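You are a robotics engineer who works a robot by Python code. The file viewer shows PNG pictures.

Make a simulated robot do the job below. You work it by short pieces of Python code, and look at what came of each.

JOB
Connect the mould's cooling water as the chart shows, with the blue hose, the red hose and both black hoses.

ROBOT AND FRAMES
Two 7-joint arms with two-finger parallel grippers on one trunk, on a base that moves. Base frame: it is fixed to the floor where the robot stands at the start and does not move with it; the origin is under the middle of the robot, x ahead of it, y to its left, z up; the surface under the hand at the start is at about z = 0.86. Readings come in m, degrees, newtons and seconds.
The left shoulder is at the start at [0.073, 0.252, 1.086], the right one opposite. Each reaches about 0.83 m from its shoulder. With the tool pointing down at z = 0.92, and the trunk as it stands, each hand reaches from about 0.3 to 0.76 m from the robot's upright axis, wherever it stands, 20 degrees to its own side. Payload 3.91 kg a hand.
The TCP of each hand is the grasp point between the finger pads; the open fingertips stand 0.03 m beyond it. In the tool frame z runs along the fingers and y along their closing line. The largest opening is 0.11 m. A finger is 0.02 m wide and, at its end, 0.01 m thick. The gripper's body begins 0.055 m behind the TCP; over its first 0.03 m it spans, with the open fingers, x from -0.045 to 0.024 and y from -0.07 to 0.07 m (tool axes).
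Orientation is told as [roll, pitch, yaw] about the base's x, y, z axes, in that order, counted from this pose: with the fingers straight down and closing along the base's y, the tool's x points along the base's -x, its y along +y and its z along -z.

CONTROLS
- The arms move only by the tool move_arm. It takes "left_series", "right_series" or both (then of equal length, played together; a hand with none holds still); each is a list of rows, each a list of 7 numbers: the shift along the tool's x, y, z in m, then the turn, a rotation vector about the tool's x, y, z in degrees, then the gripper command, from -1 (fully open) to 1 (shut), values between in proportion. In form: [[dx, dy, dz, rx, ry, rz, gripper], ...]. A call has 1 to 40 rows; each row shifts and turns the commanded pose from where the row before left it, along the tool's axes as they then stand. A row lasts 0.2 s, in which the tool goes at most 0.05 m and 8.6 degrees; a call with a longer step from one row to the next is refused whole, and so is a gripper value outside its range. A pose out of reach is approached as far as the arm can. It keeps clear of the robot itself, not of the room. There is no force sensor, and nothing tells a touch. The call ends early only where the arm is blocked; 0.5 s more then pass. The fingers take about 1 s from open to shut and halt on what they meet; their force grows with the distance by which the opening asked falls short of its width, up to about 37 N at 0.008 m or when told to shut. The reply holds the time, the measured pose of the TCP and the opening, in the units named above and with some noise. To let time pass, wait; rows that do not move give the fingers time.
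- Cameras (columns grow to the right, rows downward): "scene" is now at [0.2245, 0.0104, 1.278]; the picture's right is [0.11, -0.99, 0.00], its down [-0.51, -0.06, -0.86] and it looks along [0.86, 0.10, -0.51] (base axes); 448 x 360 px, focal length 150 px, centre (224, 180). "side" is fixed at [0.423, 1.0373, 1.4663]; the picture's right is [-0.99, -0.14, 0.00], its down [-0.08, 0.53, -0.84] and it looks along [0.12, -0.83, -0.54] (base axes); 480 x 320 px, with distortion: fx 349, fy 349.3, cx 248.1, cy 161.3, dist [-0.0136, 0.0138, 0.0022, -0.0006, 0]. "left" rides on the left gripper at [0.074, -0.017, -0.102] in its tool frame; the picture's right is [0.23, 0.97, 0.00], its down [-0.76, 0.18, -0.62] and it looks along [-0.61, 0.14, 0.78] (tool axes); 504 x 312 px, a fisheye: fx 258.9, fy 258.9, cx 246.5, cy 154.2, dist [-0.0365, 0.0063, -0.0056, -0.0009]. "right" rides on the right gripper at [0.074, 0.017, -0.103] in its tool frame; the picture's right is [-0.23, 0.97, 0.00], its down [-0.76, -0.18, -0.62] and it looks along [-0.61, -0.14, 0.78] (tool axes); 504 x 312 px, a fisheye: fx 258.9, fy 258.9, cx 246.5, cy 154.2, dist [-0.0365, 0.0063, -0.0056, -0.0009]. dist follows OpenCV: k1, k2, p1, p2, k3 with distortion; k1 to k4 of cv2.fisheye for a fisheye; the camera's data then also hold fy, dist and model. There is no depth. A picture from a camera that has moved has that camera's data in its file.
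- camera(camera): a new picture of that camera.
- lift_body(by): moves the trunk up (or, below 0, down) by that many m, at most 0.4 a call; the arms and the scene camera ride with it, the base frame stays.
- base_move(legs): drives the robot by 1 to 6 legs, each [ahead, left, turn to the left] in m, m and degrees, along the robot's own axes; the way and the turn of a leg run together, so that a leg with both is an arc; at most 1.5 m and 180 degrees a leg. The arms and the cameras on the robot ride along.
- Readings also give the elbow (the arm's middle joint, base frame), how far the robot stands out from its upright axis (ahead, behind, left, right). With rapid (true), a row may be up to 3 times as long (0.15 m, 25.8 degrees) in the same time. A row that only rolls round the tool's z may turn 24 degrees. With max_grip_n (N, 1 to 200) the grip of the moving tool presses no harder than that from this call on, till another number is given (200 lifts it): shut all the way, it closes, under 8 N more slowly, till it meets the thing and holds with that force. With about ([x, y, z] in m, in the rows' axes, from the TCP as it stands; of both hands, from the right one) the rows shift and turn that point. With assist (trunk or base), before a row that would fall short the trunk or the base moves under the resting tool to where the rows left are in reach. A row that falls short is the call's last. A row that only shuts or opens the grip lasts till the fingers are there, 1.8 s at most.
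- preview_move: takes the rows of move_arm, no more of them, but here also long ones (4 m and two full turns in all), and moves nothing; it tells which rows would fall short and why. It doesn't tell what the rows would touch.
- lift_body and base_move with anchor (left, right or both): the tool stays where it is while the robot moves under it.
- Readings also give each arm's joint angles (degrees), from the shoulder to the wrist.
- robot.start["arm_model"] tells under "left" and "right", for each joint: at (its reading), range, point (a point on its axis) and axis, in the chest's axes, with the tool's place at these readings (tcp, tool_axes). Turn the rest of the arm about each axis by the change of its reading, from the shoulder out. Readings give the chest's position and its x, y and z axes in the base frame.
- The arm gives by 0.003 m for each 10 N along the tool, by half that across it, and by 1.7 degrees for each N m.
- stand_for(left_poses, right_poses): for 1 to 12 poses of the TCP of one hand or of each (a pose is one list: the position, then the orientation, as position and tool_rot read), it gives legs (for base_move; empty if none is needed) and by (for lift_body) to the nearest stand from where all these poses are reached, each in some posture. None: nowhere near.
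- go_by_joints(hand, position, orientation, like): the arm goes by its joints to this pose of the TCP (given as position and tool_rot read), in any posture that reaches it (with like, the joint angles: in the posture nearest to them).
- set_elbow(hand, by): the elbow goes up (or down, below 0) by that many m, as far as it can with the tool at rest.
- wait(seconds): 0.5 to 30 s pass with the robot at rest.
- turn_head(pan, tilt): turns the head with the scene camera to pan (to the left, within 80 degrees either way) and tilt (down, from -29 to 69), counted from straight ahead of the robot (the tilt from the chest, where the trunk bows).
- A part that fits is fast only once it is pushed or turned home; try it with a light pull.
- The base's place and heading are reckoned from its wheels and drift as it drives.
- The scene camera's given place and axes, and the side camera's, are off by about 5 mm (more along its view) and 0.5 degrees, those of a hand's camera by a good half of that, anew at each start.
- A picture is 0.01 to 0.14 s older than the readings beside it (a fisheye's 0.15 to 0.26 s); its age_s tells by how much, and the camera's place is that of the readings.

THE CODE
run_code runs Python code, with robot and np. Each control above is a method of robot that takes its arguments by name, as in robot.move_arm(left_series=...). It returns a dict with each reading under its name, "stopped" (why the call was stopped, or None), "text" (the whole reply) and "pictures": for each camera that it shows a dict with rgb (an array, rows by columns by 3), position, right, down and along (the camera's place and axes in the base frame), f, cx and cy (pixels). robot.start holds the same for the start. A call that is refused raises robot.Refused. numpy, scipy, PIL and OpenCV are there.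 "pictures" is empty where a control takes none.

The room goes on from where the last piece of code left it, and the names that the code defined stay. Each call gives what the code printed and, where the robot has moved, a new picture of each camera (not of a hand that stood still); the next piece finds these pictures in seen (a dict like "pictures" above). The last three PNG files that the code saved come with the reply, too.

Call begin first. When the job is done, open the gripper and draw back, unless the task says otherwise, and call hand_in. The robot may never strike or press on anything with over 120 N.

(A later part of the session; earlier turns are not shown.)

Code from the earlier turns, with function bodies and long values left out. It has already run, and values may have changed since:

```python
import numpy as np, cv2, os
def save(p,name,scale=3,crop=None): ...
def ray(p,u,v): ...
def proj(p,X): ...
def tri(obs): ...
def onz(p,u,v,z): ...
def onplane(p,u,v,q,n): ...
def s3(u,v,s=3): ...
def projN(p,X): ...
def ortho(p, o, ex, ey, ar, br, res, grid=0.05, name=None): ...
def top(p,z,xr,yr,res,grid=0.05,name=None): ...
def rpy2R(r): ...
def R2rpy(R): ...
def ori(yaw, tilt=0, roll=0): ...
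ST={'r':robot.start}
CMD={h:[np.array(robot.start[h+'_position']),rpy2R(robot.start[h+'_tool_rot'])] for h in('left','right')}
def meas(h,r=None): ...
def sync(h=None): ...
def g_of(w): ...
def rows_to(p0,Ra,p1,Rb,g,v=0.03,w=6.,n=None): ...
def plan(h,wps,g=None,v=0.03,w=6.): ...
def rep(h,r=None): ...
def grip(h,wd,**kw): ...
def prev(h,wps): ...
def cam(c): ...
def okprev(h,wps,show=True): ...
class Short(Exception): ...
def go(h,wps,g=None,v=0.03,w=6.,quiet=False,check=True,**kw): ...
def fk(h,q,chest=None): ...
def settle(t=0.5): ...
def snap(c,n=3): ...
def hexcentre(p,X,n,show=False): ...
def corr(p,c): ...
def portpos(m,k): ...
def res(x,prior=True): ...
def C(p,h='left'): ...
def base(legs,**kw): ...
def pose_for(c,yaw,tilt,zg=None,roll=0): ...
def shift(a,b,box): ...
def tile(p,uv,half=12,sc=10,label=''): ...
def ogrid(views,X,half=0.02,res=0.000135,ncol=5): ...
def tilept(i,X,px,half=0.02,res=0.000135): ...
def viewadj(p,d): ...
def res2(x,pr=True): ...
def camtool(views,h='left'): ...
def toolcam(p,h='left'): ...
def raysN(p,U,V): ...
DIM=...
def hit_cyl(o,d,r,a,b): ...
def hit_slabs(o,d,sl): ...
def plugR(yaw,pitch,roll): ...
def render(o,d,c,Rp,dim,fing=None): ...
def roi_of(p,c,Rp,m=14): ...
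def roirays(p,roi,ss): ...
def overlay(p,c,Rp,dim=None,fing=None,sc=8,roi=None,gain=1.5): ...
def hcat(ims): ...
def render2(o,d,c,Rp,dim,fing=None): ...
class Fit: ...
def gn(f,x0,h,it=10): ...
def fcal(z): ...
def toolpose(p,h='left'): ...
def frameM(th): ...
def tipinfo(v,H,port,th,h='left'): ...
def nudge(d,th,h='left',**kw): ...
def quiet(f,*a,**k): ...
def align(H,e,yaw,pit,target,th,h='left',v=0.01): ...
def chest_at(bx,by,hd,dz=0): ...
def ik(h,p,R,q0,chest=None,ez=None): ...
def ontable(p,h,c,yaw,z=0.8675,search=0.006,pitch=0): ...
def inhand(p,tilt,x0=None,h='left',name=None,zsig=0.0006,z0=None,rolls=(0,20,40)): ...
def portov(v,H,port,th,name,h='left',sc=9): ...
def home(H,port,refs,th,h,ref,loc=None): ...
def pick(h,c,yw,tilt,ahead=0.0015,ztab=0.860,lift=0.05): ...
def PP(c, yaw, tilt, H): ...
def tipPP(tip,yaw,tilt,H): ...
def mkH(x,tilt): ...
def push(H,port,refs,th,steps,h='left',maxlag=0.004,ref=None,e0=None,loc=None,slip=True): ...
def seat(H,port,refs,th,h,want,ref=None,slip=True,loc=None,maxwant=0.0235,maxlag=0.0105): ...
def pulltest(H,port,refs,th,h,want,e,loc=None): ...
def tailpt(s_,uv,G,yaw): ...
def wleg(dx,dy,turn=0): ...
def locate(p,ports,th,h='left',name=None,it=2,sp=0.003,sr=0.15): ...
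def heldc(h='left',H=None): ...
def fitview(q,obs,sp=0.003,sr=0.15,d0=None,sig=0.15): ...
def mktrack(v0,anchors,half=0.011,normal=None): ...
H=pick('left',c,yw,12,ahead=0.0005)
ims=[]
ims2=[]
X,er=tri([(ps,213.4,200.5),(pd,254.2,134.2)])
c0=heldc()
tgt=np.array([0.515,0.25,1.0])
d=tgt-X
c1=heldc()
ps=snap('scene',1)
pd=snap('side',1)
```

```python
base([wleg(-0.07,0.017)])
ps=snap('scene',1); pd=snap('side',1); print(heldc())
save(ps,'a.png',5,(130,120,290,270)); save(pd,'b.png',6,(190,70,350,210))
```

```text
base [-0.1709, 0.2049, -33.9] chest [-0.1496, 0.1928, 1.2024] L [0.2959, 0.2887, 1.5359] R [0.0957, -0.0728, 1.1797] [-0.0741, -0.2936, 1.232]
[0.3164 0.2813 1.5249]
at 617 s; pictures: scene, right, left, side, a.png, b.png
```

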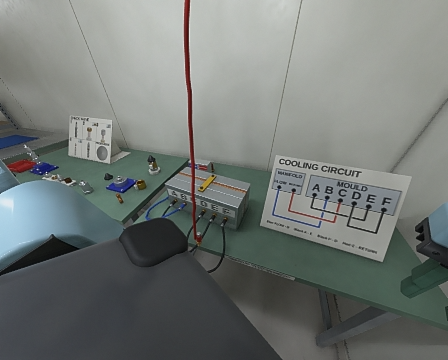

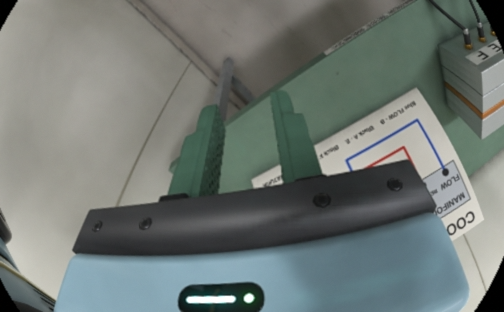

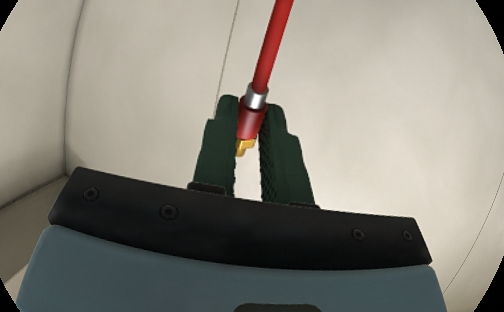

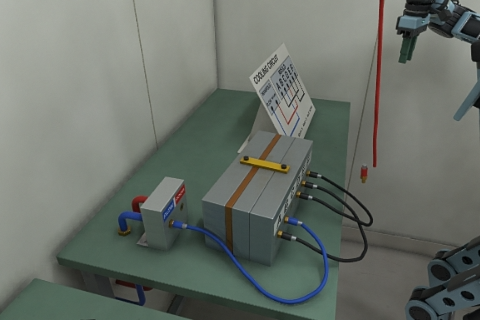

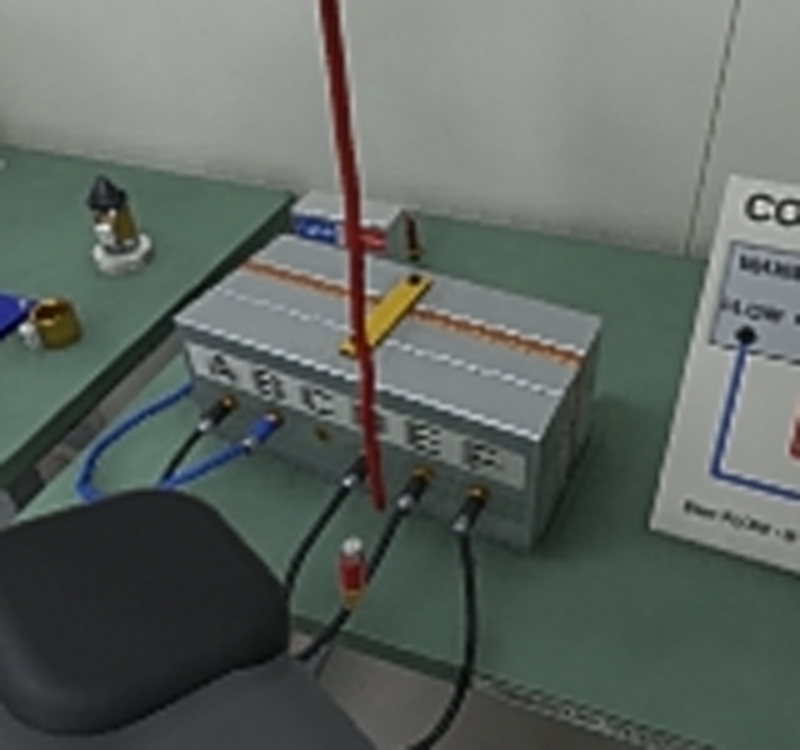

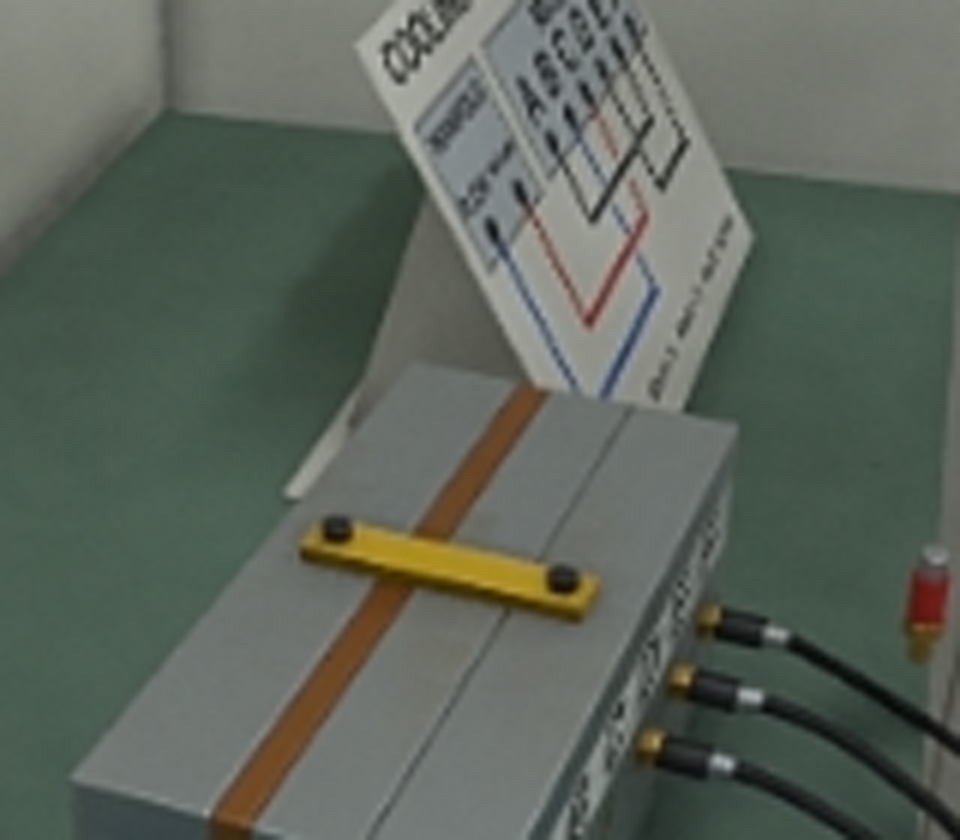

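```python
go('left',[PP([0.33,0.28,1.625],-20,75,H)],v=0.012,w=3)
print(okprev('left',[PP([0.545,0.245,1.62],-20,75,H)]))
settle(2)
ims=[];ims2=[]
for i in range(8):
    ps=cam('scene'); ims.append(cv2.resize(ps['rgb'][170:245,170:245],None,fx=3,fy=3,interpolation=cv2.INTER_CUBIC))
    pd=cam('side'); ims2.append(cv2.resize(pd['rgb'][100:175,310:385],None,fx=3,fy=3,interpolation=cv2.INTER_CUBIC))
save(np.vstack([np.hstack(ims),np.hstack(ims2)]),'a.png',1)
```

```text
left t 622.0 p [0.308  0.2876 1.6343] rpy [0.2, -75.1, -20.1] open 0.0142 err mm [-0.4 -0.3  1.1] deg [ 0.  -0.1  0.1] J [29.8, 140.6, 51.4, 87.0, 100.5, -78.8, 43.9] elb [0.0933, 0.5677, 1.4681]  
True
at 627 s; pictures: scene, left, side, a.png
```

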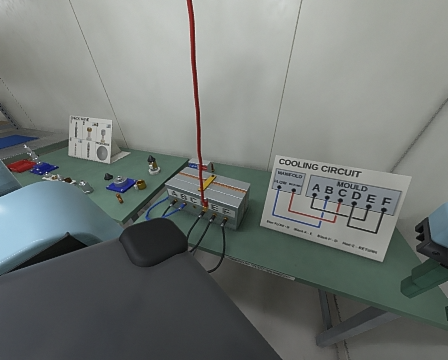

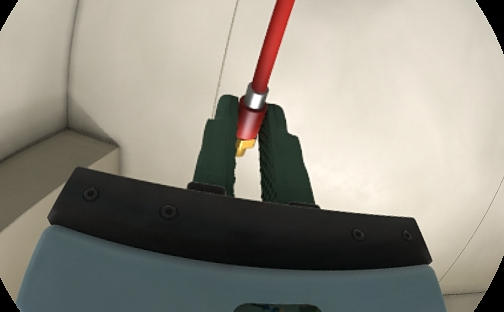

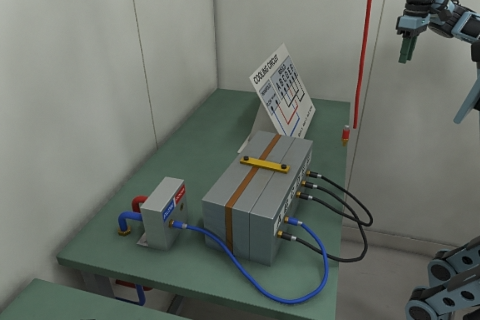

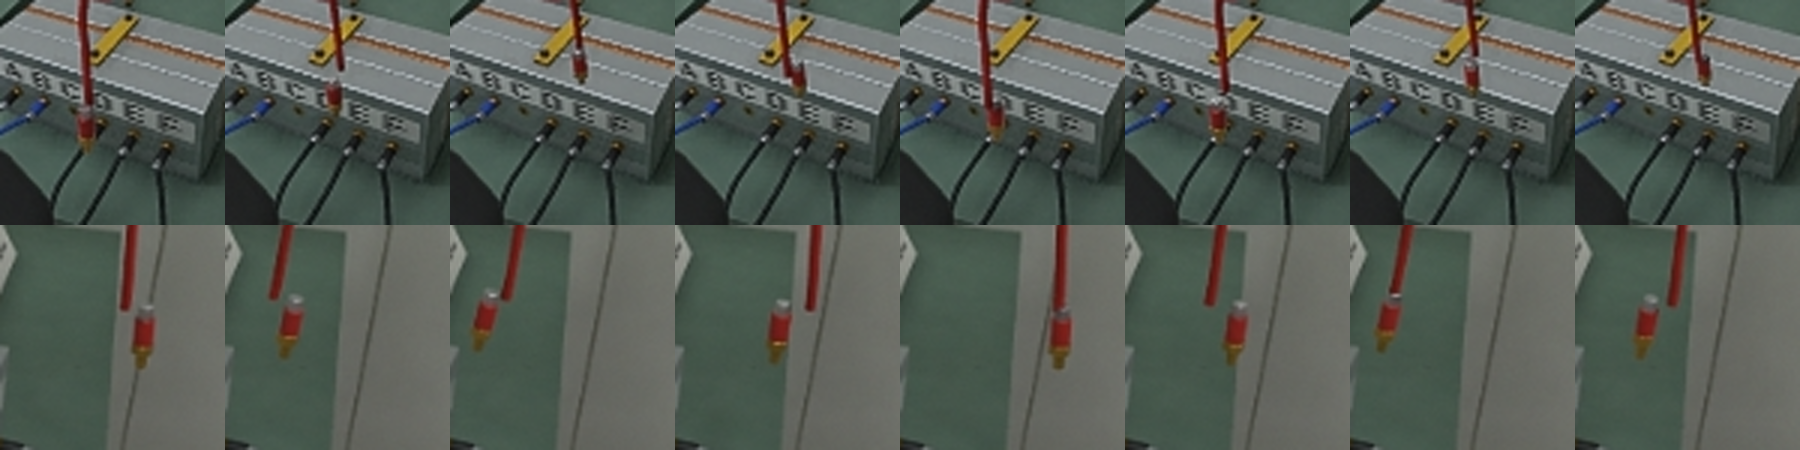

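```python
go('left',[PP([0.535,0.245,1.62],-20,75,H)],v=0.007,w=3)
settle(20)
ims=[];ims2=[]
for i in range(8):
    ps=cam('scene'); ims.append(cv2.resize(ps['rgb'][150:195,200:245],None,fx=5,fy=5,interpolation=cv2.INTER_CUBIC))
    pd=cam('side'); ims2.append(cv2.resize(pd['rgb'][100:145,235:280],None,fx=5,fy=5,interpolation=cv2.INTER_CUBIC))
save(np.vstack([np.hstack(ims),np.hstack(ims2)]),'a.png',1)
```

```text
left t 635.6 p [0.5133 0.253  1.6293] rpy [0.1, -75.1, -20.1] open 0.0142 err mm [-0.1  0.1  1.1] deg [-0.  -0.1 -0. ] J [3.3, 145.0, 53.3, 57.0, 96.9, -62.9, 27.2] elb [0.1864, 0.4754, 1.4634]
at 656 s; pictures: scene, left, side, a.png
```

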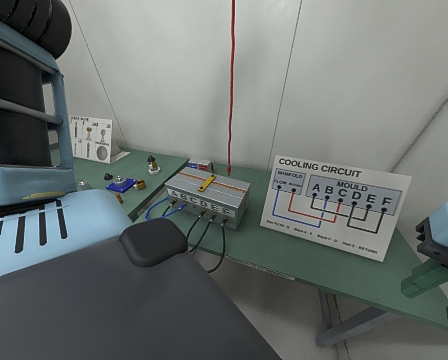

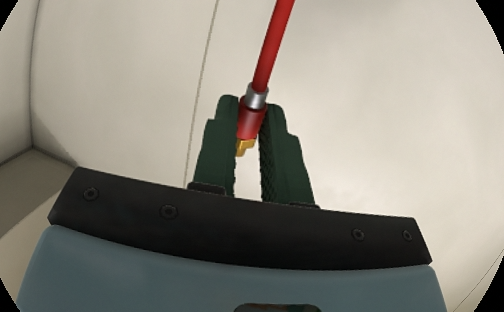

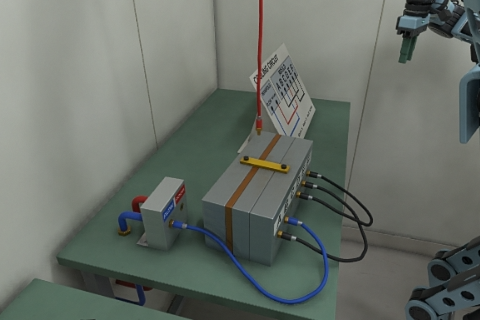

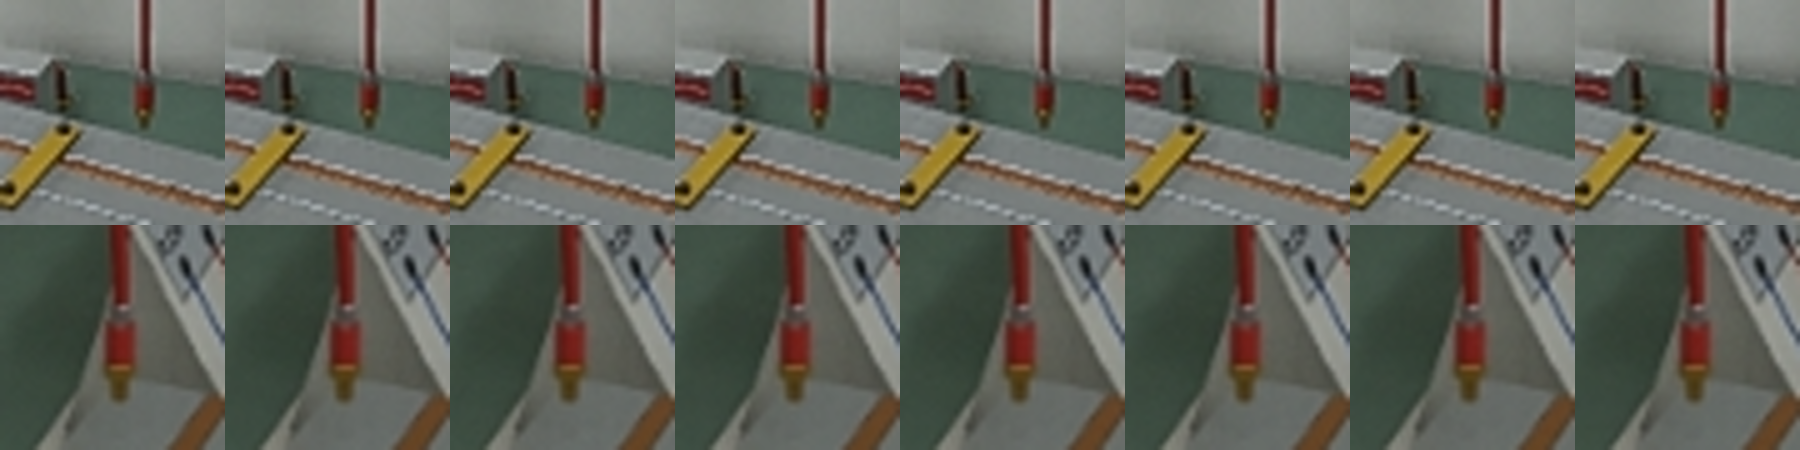

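```python
X,er=tri([(ps,228.4,175.3),(pd,258.5,134.8)]); print(X,er)
c0=heldc(); tgt=np.array([0.52,0.25,1.0]); d=tgt-X; print(c0,d)
go('left',[PP(c0+[d[0],d[1],0],-20,75,H)],v=0.002,quiet=True)
go('left',[PP(c0+d+[0,0,-0.001],-20,75,H)],v=0.004,quiet=True)
c1=heldc(); ims=[]
def sidecrop(box=(225,90,305,170),sc=5):
    pd=cam('side'); return cv2.resize(pd['rgb'][box[1]:box[3],box[0]:box[2]],None,fx=sc,fy=sc,interpolation=cv2.INTER_CUBIC)
settle(0.5); ims.append(sidecrop())
for s_,dz in[(0.04,-0.002),(0.075,-0.006),(0.10,-0.012)]:
    go('left',[PP(c1+[-s_,0.2*s_,dz],-20,75,H)],v=0.005,quiet=True); settle(0.5); ims.append(sidecrop())
save(np.hstack(ims),'a.png',1); print(heldc())
```

```text
[0.5031 0.2576 1.0382] [0.0057, 0.0057]
[0.535 0.245 1.62 ] [ 0.0169 -0.0076 -0.0382]
[0.4519 0.2574 1.5688]
at 668 s; pictures: scene, left, side, a.png
```

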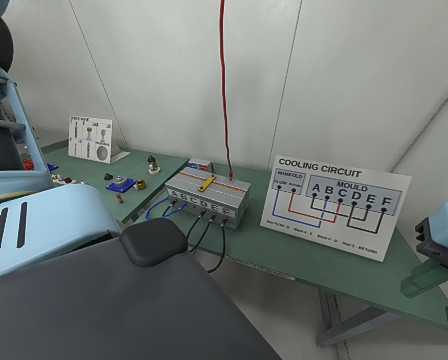

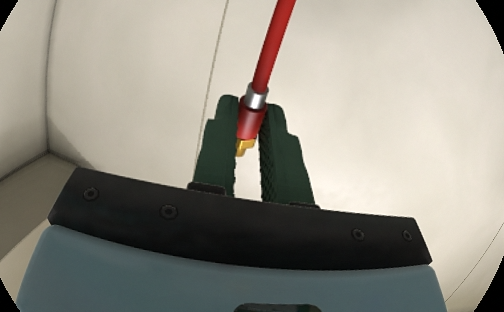

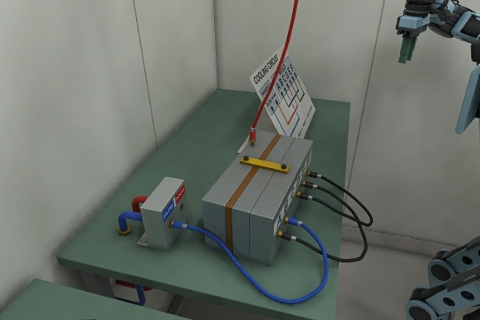

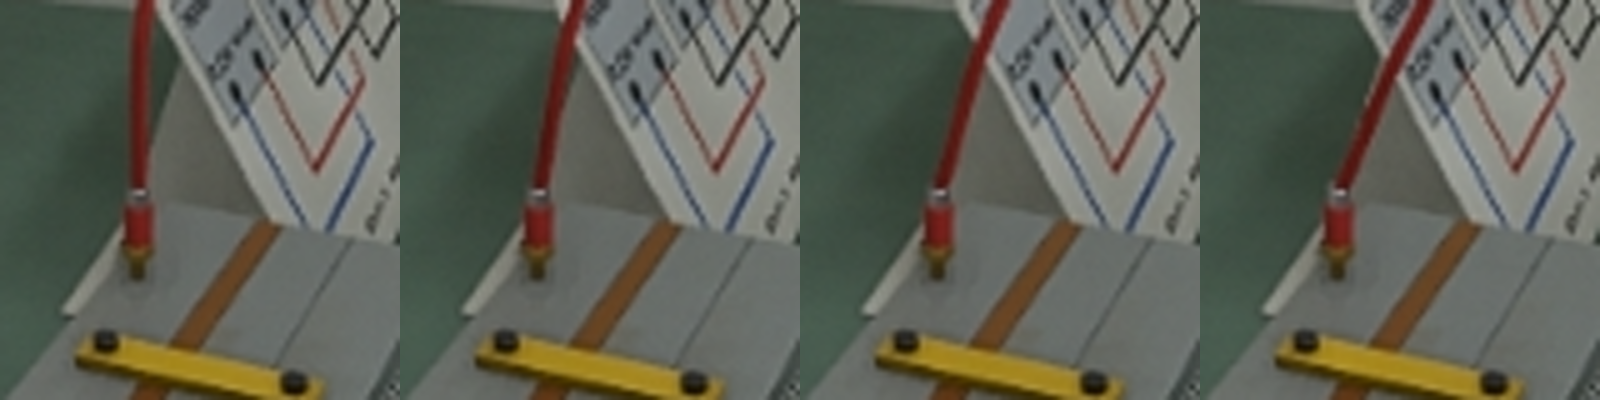

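```python
def redc(box=(240,131,290,141)):
    pd=cam('side'); a=pd['rgb'][box[1]:box[3],box[0]:box[2]].astype(float); w=np.clip(a[...,0]-1.6*a[...,1],0,None); w=w*(w>15)
    return (w.sum(0)@np.arange(box[0],box[2]))/w.sum()
x0=redc(); ims=[]; print(x0)
for i in range(6):
    go('left',[PP(heldc()+[0,0,0.002],-20,75,H)],v=0.002,quiet=True,check=False); settle(0.5); x1=redc(); print(heldc(),x1-x0); ims.append(sidecrop())
    if x1-x0>0.9: break
save(np.hstack(ims[-4:]),'a.png',1)
```

```text
252.2428606297291
[0.4519 0.2574 1.5708] 34.673511572862225
at 670 s; pictures: scene, side, a.png
```

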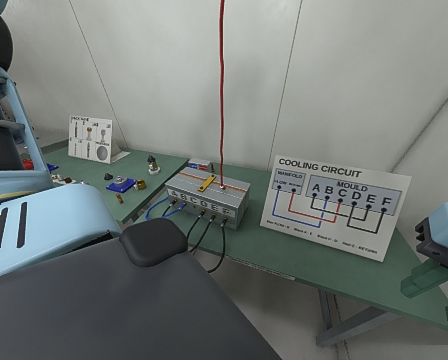

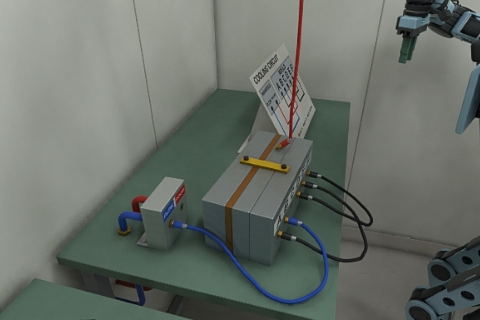

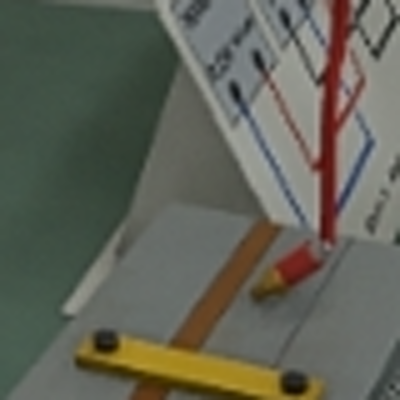

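```python
ims=[]; c1=heldc()
for dv,t_ in[([0.015,0,-0.03],75),([0.03,0.0,-0.07],73),([0.03,0.01,-0.12],68)]:
    go('left',[PP(c1+dv,-20,t_,H)],v=0.005,quiet=True); settle(0.5); ims.append(sidecrop((245,90,345,170),4))
save(np.hstack(ims),'a.png',1); print(heldc()); rep('left')
ps=snap('scene',1); save(ps,'b.png',5,(140,110,300,260))
```

```text
[0.4819 0.2674 1.4508]
left t 677.8 p [0.4603 0.2743 1.4625] rpy [0.3, -68.3, -20.2] open 0.0142 err mm [-1.1 -0.6  0.7] deg [ 0.  -0.3  0.1] J [16.0, 124.3, 43.3, 102.7, 83.3, -66.5, 51.9] elb [0.1832, 0.5881, 1.3996]
at 679 s; pictures: scene, left, side, a.png, b.png
```

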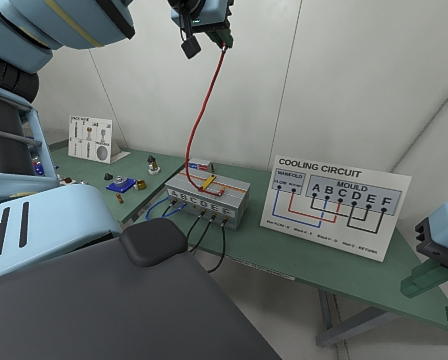

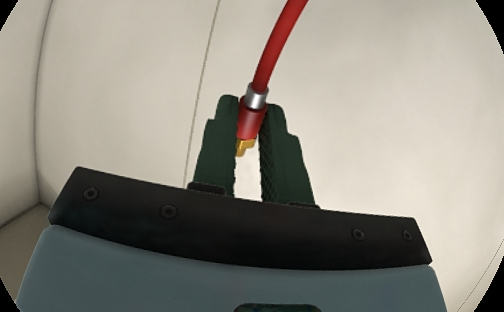

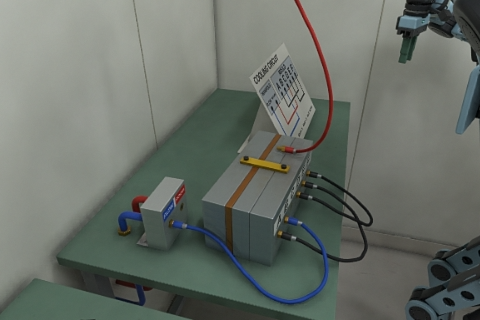

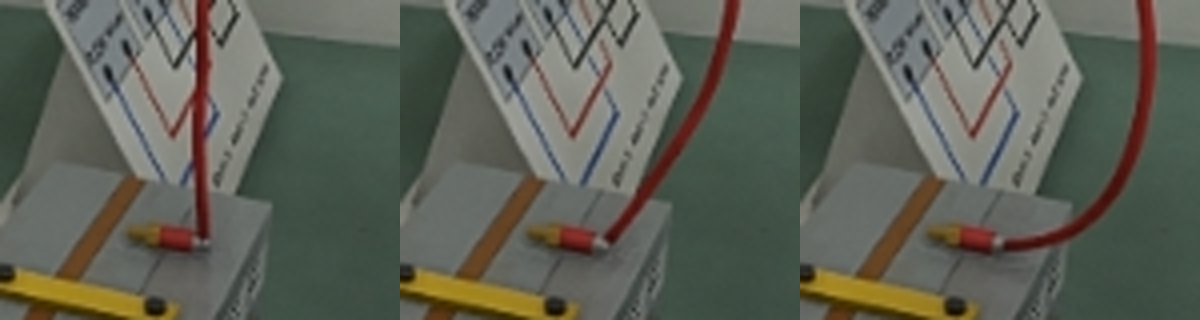

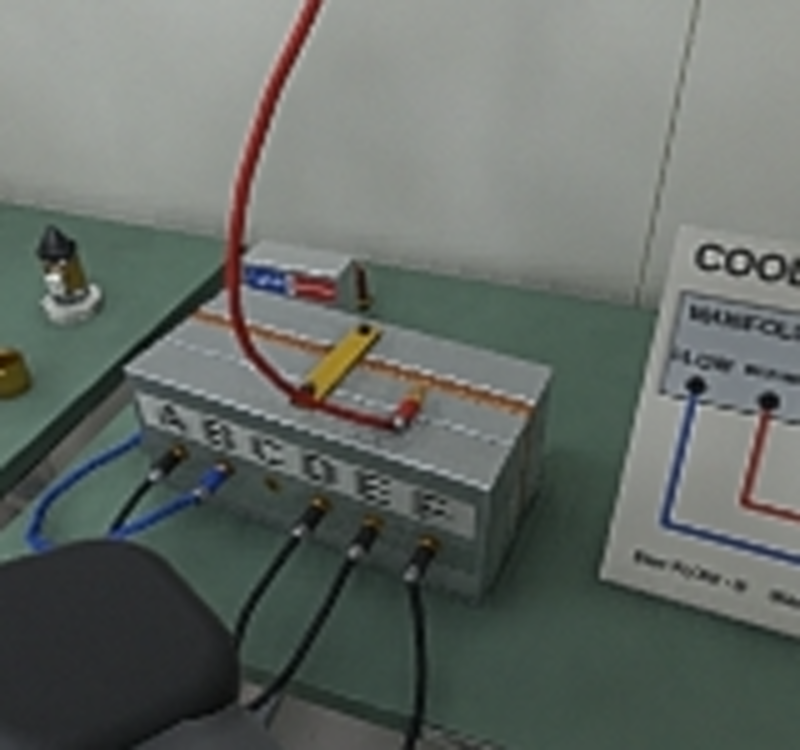

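```python
ims=[]
go('left',[PP([0.46,0.30,1.43],-18,60,H)],v=0.005,w=2,quiet=True); settle(0.5); ims.append(sidecrop((245,90,345,170),4))
r=robot.lift_body(by=-0.10); ST['r']=r; print(r['stopped']); settle(0.5); sync(); print(ST['r']['chest position'],heldc()); ims.append(sidecrop((245,90,345,170),4))
go('left',[PP([0.43,0.38,1.25],-10,42,H)],v=0.007,w=2,quiet=True); settle(0.5); ims.append(sidecrop((245,90,345,170),4))
save(np.hstack(ims),'a.png',1); print(heldc()); rep('left'); rep('right')
ps=snap('scene',1); save(ps,'b.png',5,(140,110,300,260))
```

```text
None
[-0.1257, 0.1761, 1.1002] [0.4592 0.2992 1.3298]
[0.43 0.38 1.25]
left t 687.7 p [0.4158 0.3817 1.2685] rpy [0.1, -41.9, -9.9] open 0.0142 err mm [ 0.4 -0.9 -0.9] deg [0.1 0.1 0.2] J [48.2, 113.9, 28.1, 110.7, 98.5, -94.5, 48.5] elb [0.1803, 0.6362, 1.2387]  
right t 687.7 p [ 0.0967 -0.0732  1.0787] rpy [0.1, -0.1, -33.9] open 0.0303 err mm [ 1.  -1.1 -0.6] deg [0. 0. 0.] J [125.0, 23.1, -61.1, 115.4, -71.8, 115.2, -82.6] elb [-0.05, -0.3035, 1.1285]
at 688 s; pictures: scene, right, left, side, a.png, b.png
```

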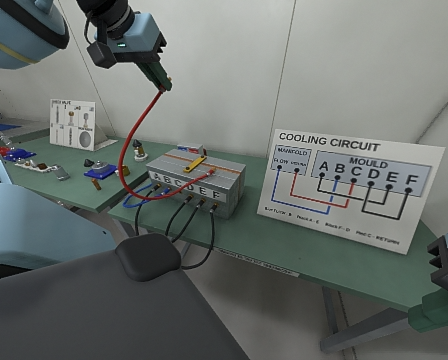

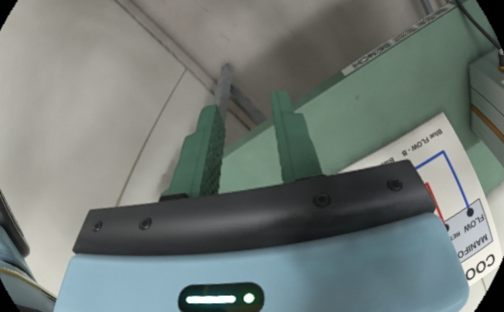

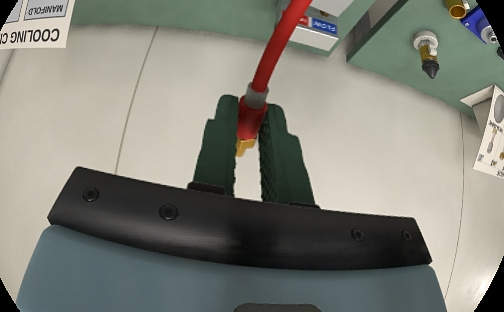

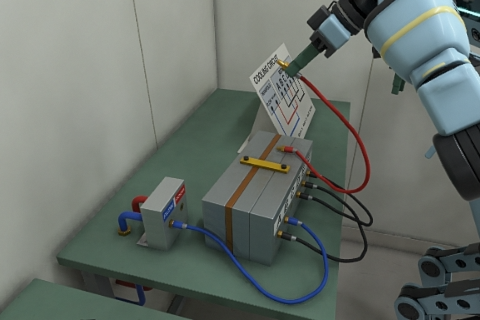

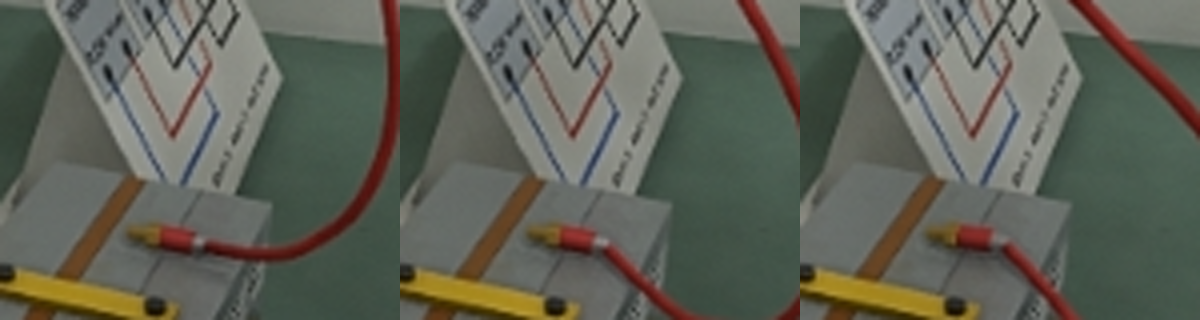

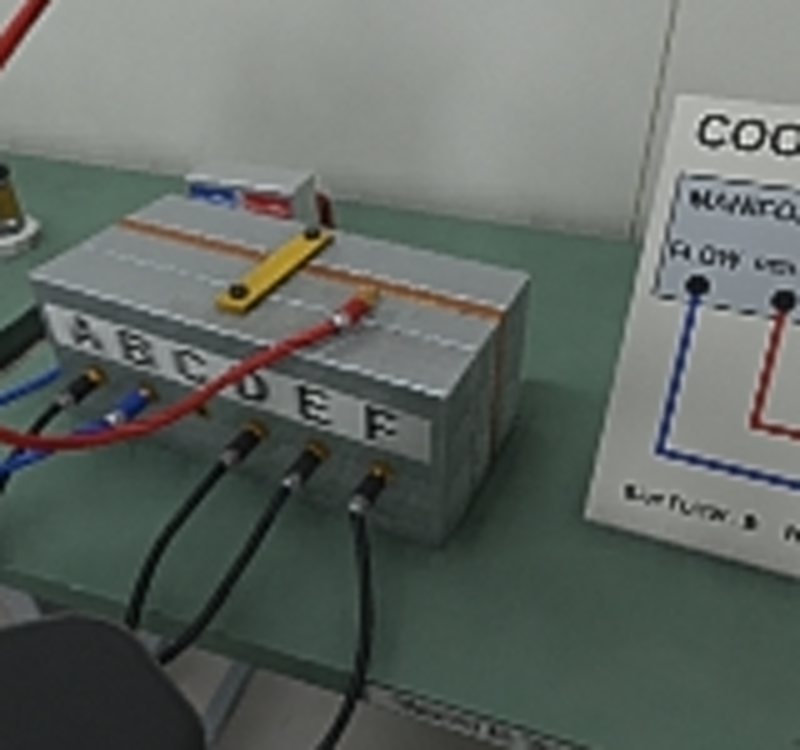

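```python
ims=[]
go('left',[PP([0.39,0.51,1.21],5,36,H)],v=0.008,w=2,quiet=True); settle(0.5); ims.append(sidecrop((245,90,345,170),4))
go('right',[(CMD['right'][0]+[0.0,0,-0.01],ori(-34,10))],quiet=True)
b=ST['r']['robot x, y, heading']
base([wleg(-0.12-b[0],0.225-b[1],0-b[2])],anchor='left')
rep('left'); rep('right'); ims.append(sidecrop((245,90,345,170),4)); save(np.hstack(ims),'a.png',1)
r=robot.turn_head(pan=10,tilt=30); 
ps=snap('scene',2); save(ps,'b.png',4,(110,90,330,290))
im=top(ps,1.0075,(0.34,0.60),(0.12,0.40),0.0005,name='c.png')
```

```text
base [-0.128, 0.2427, -0.5] chest [-0.074, 0.2414, 1.0999] L [0.3775, 0.5092, 1.2309] R [0.2504, 0.1565, 1.0688] [0.2451, -0.1351, 1.1589]
left t 699.6 p [0.3775 0.5092 1.2309] rpy [-0.3, -35.9, 5.5] open 0.0142 err mm [0. 0. 0.] deg [0. 0. 0.] J [20.4, 143.1, 37.3, 105.3, 118.2, -65.2, 50.3] elb [0.0155, 0.6775, 1.3585]  
right t 699.6 p [0.2504 0.1565 1.0688] rpy [0.0, -9.7, 0.0] open 0.0303 err mm [0. 0. 0.] deg [0. 0. 0.] J [131.3, 26.3, -68.6, 122.1, -77.2, 107.8, -82.2] elb [0.2451, -0.1351, 1.1589]
at 702 s; pictures: scene, right, left, side, a.png, b.png, c.png
```

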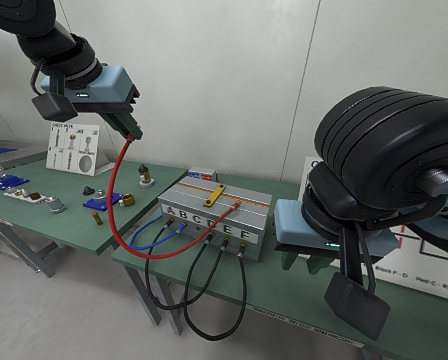

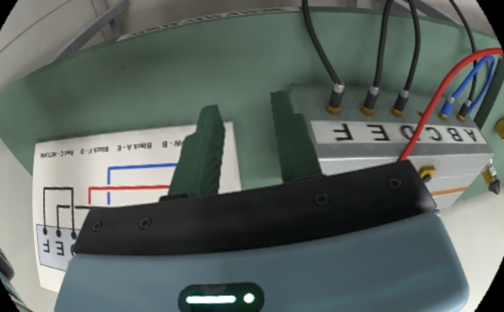

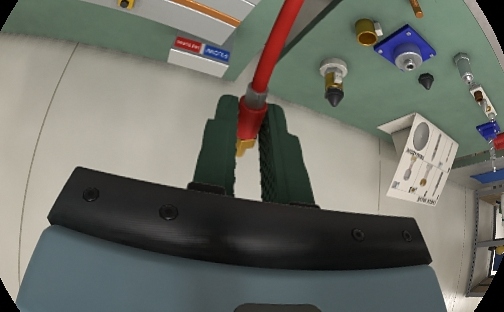

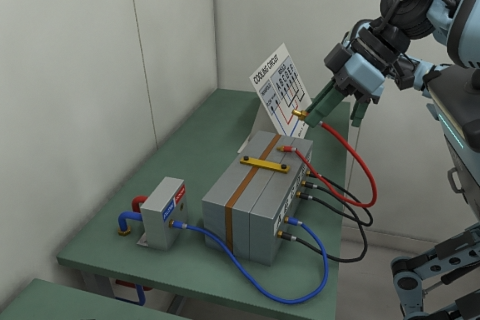

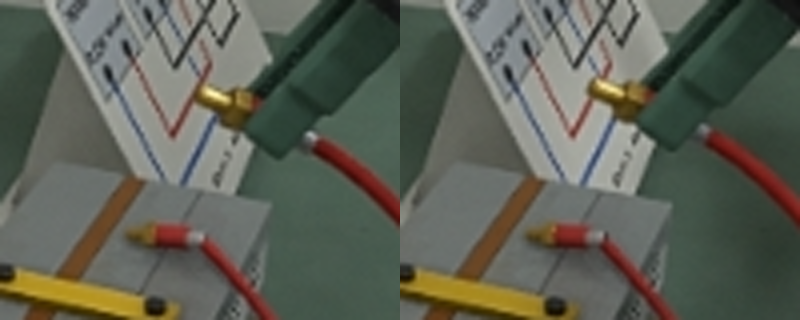

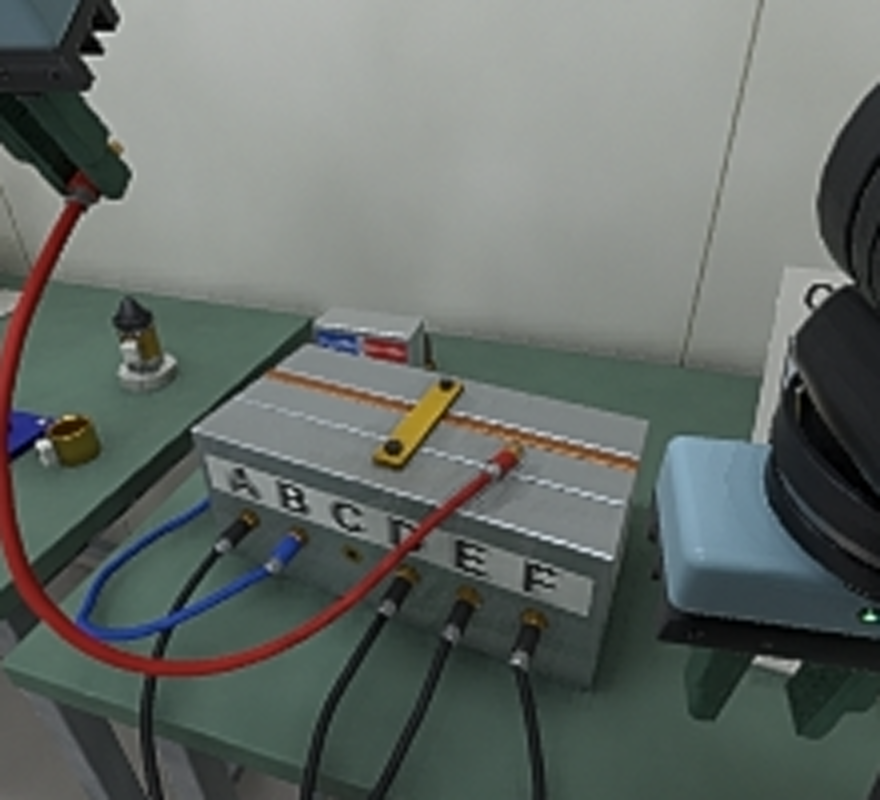

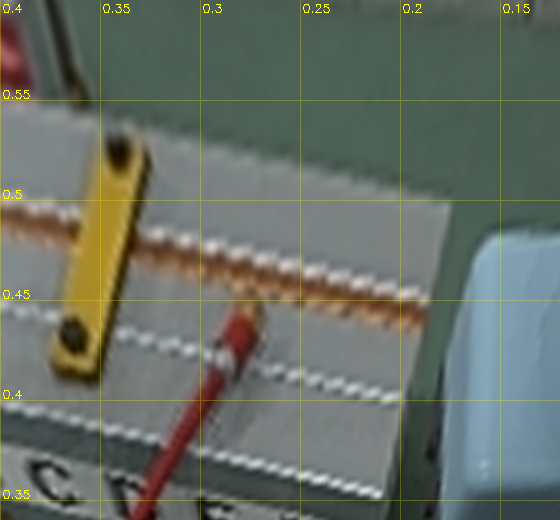

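```python
c=np.array([0.435,0.275,1.0075]); yw=-26
go('right',[pose_for([0.34,0.21,1.075],-15,6),pose_for(c+[0,0,0.055],yw,0)],g=g_of(0.04),v=0.02)
p=snap('right'); save(p,'b.png',2); DIM['rho']=0.0005
c,yw,rl,im=ontable(p,'right',c,yw,z=1.0075,search=0.012); save(im,'a.png',1)
pd=snap('side',3); save(pd,'c.png',10,(255,120,335,180))
```

```text
right t 704.5 p [0.4341 0.2749 1.0894] rpy [0.1, -0.2, -26.0] open 0.0404 err mm [-0.9 -0.1  1.9] deg [ 0.  -0.2  0. ] J [139.0, -3.4, -84.8, 53.1, -77.5, 104.2, -95.3] elb [0.2537, 0.0357, 1.1982]  
plug on table [0.4276 0.2786 1.0075] yaw -21.4 roll 7 cost 12337
at 705 s; pictures: scene, right, side, b.png, a.png, c.png
```

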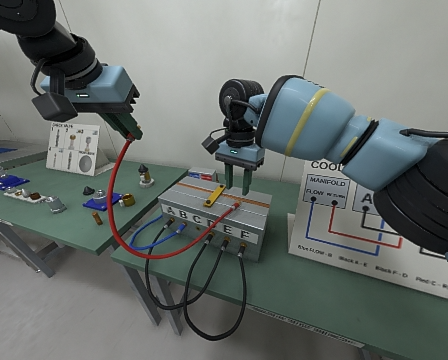

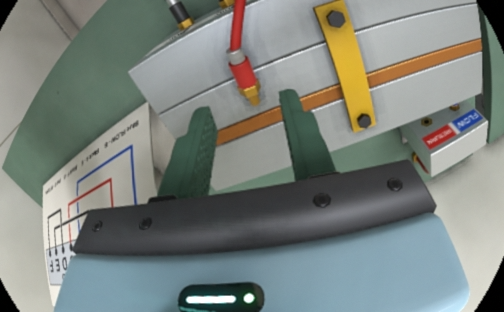

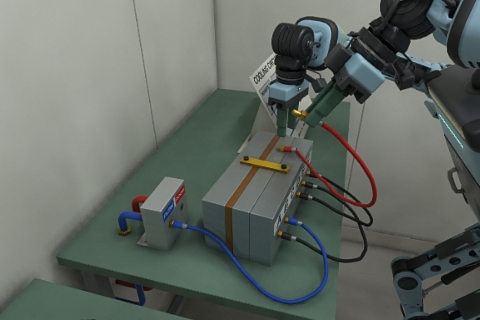

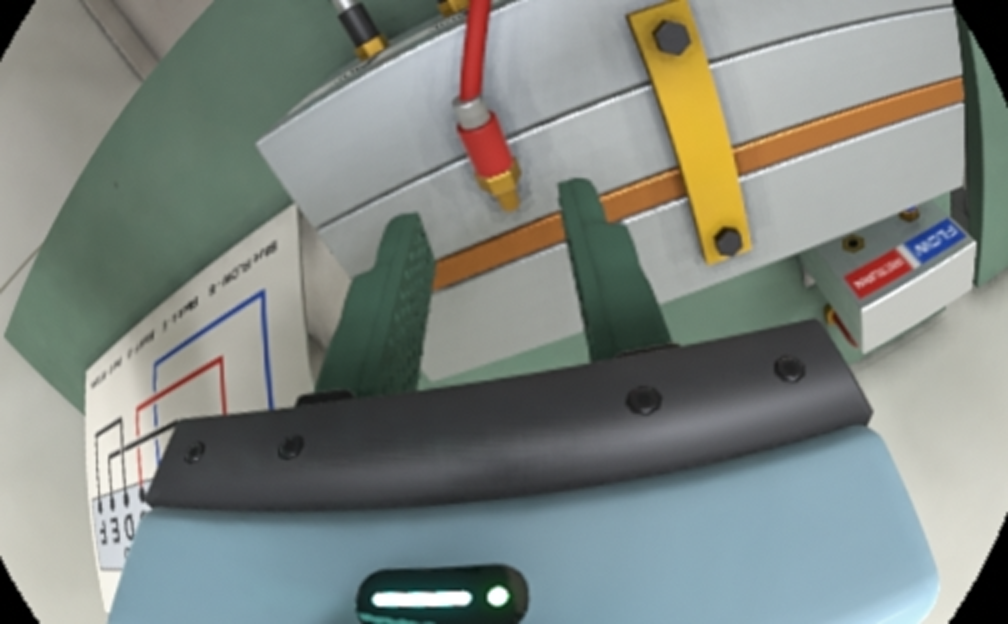

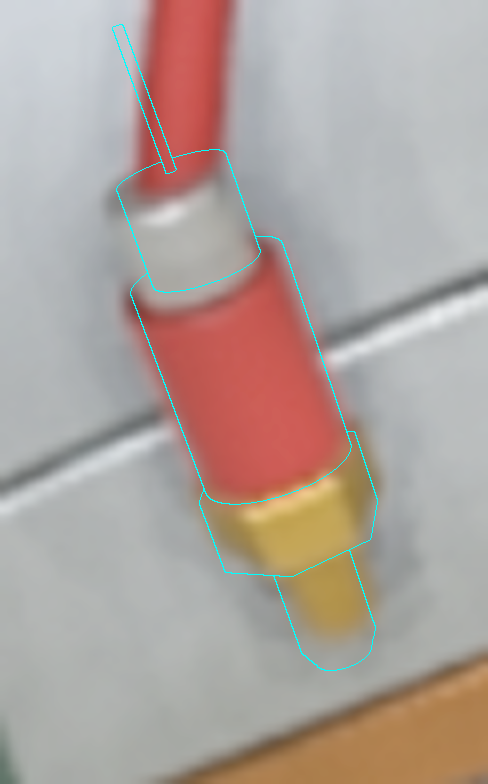

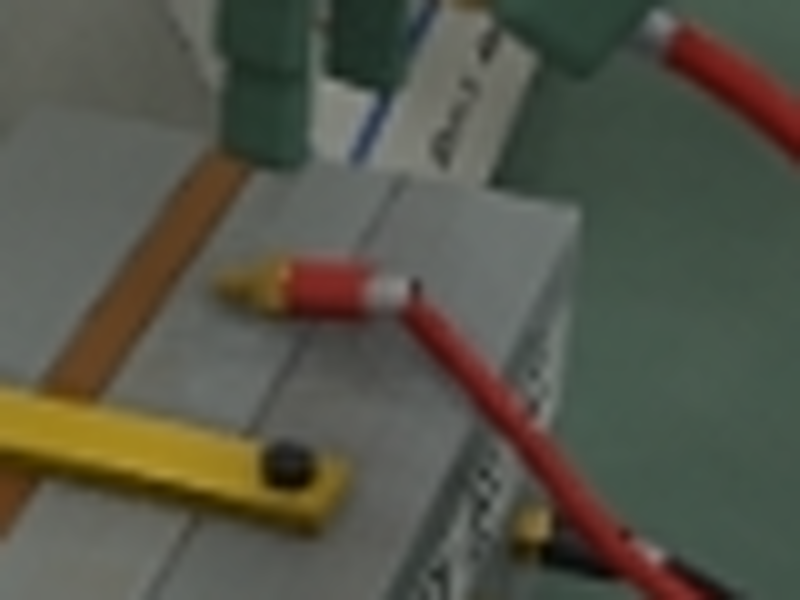

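```python
for tg in ([0.39,0.52,1.30],[0.38,0.54,1.30],[0.36,0.56,1.29]):
    if okprev('left',[PP(tg,5,46,H)]): break
go('left',[PP(tg,5,46,H)],v=0.006,w=2)
p=snap('right'); save(p,'b.png',2)
c,yw,rl,im=ontable(p,'right',c,yw,z=1.0075,search=0.006); save(im,'a.png',1)
pd=snap('side',3); save(pd,'c.png',10,(255,120,335,180))
```

```text
left t 708.8 p [0.3744 0.5165 1.3189] rpy [0.3, -46.0, 4.9] open 0.0142 err mm [ 0.5 -2.1  0.6] deg [0.2 0.  0.1] J [19.1, 139.1, 50.3, 98.1, 109.8, -74.2, 49.3] elb [0.0154, 0.6921, 1.347]  
plug on table [0.4237 0.2771 1.0075] yaw -13.4 roll 34 cost 12872
at 710 s; pictures: scene, left, side, b.png, a.png, c.png
```

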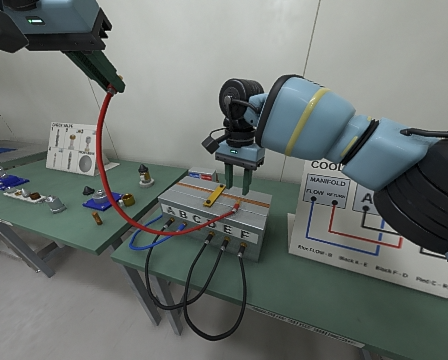

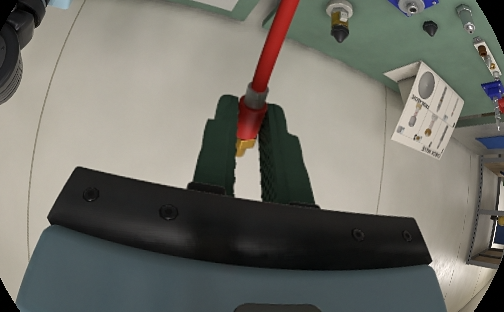

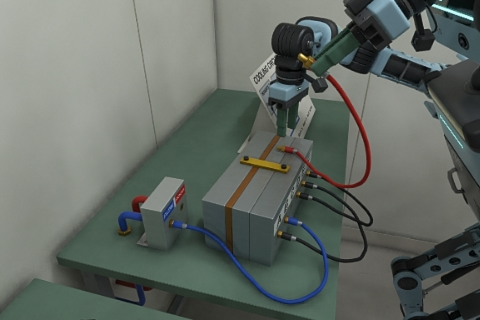

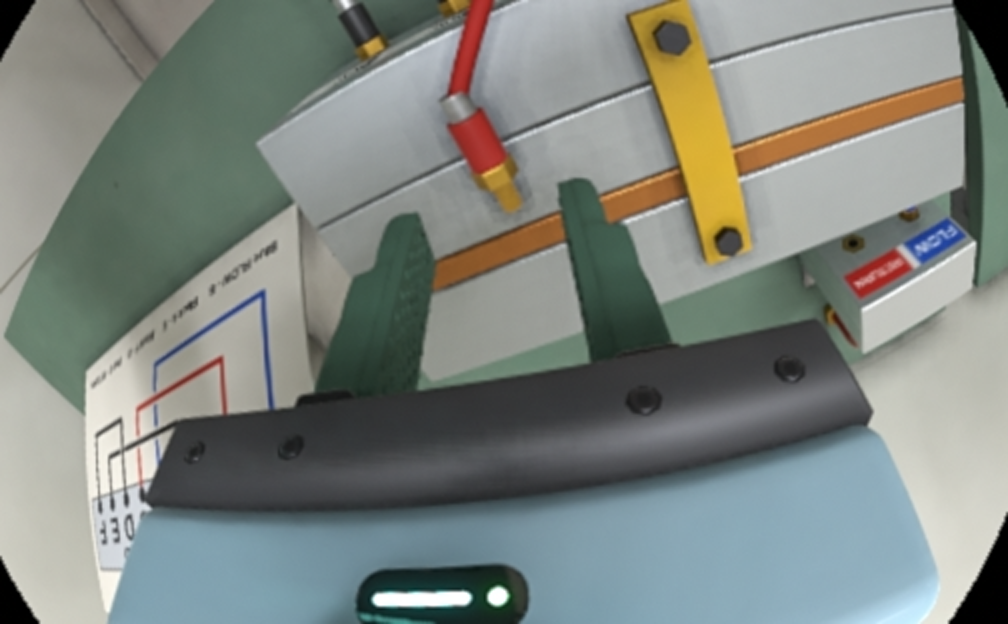

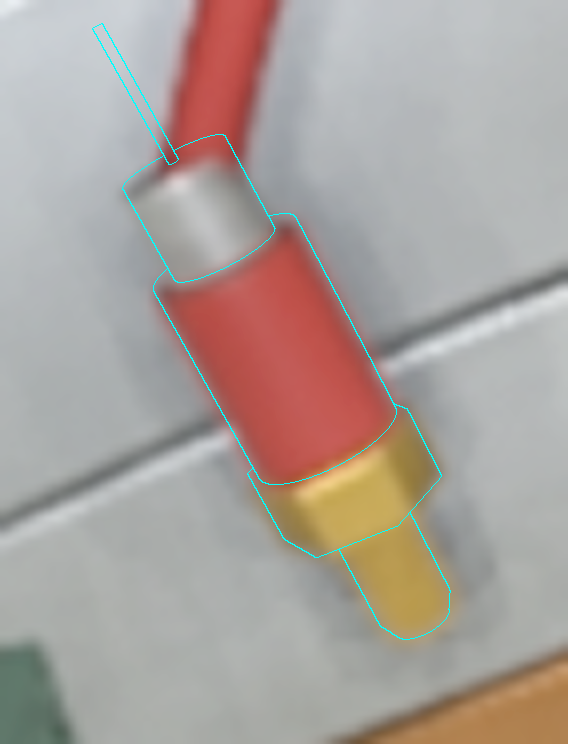

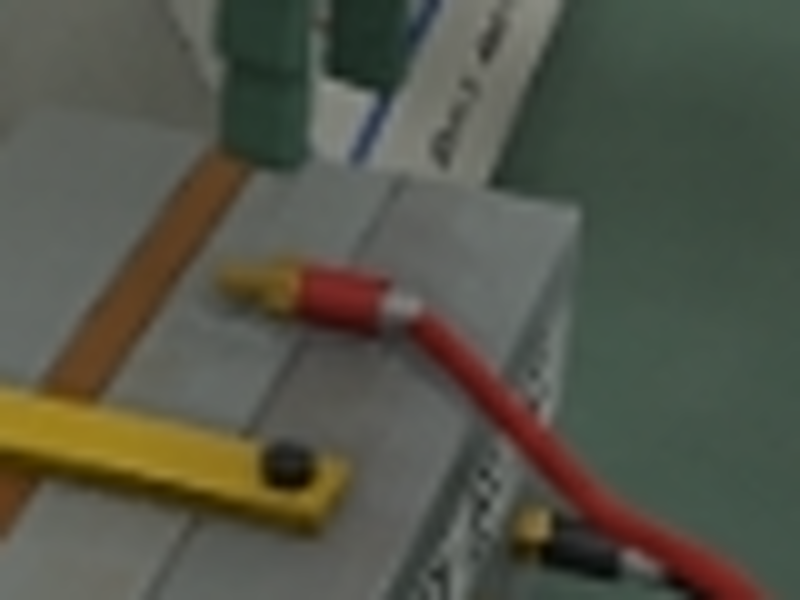

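```python
go('right',[pose_for(c+[0,0,0.035],yw,0)],v=0.01,quiet=True)
p=snap('right'); c,yw,rl,im=ontable(p,'right',c,yw,z=1.0075,search=0.002)
Hr=pick('right',c,yw,0,ztab=1.0,lift=0.04)
```

```text
plug on table [0.423  0.2789 1.0075] yaw -13.7 roll 23 cost 12717
plug on table [0.4226 0.2788 1.0075] yaw -13.8 roll 21 cost 13570
tool by cam - cmd [-1.6632  4.0555  0.7031]
right t 714.3 p [0.4261 0.2756 1.0313] rpy [-0.1, -0.2, -14.0] open 0.0142 err mm [0.3 1.2 1. ] deg [-0.1 -0.2 -0.2] J [134.3, 0.2, -87.5, 63.2, -79.0, 98.4, -102.1] elb [0.2655, 0.0153, 1.1698]  
inhand mm [-2.19  0.78  1.98] yaw,pitch,roll [-3.3 -0.3 20.4] cost 10247 tip px [255.2556 157.7946]
right t 715.8 p [0.4255 0.2751 1.0704] rpy [-0.1, -0.2, -14.0] open 0.0142 err mm [-0.3  0.7  0.1] deg [-0.1 -0.2 -0.2] J [137.6, -1.3, -85.6, 59.0, -77.4, 102.1, -104.0] elb [0.2604, 0.0267, 1.191]  
inhand mm [-2.71  0.7   2.54] yaw,pitch,roll [-3.3  0.5 16.3] cost 15152 tip px [255.0383 158.2152]
at 717 s; pictures: scene, right, side, a.png
```

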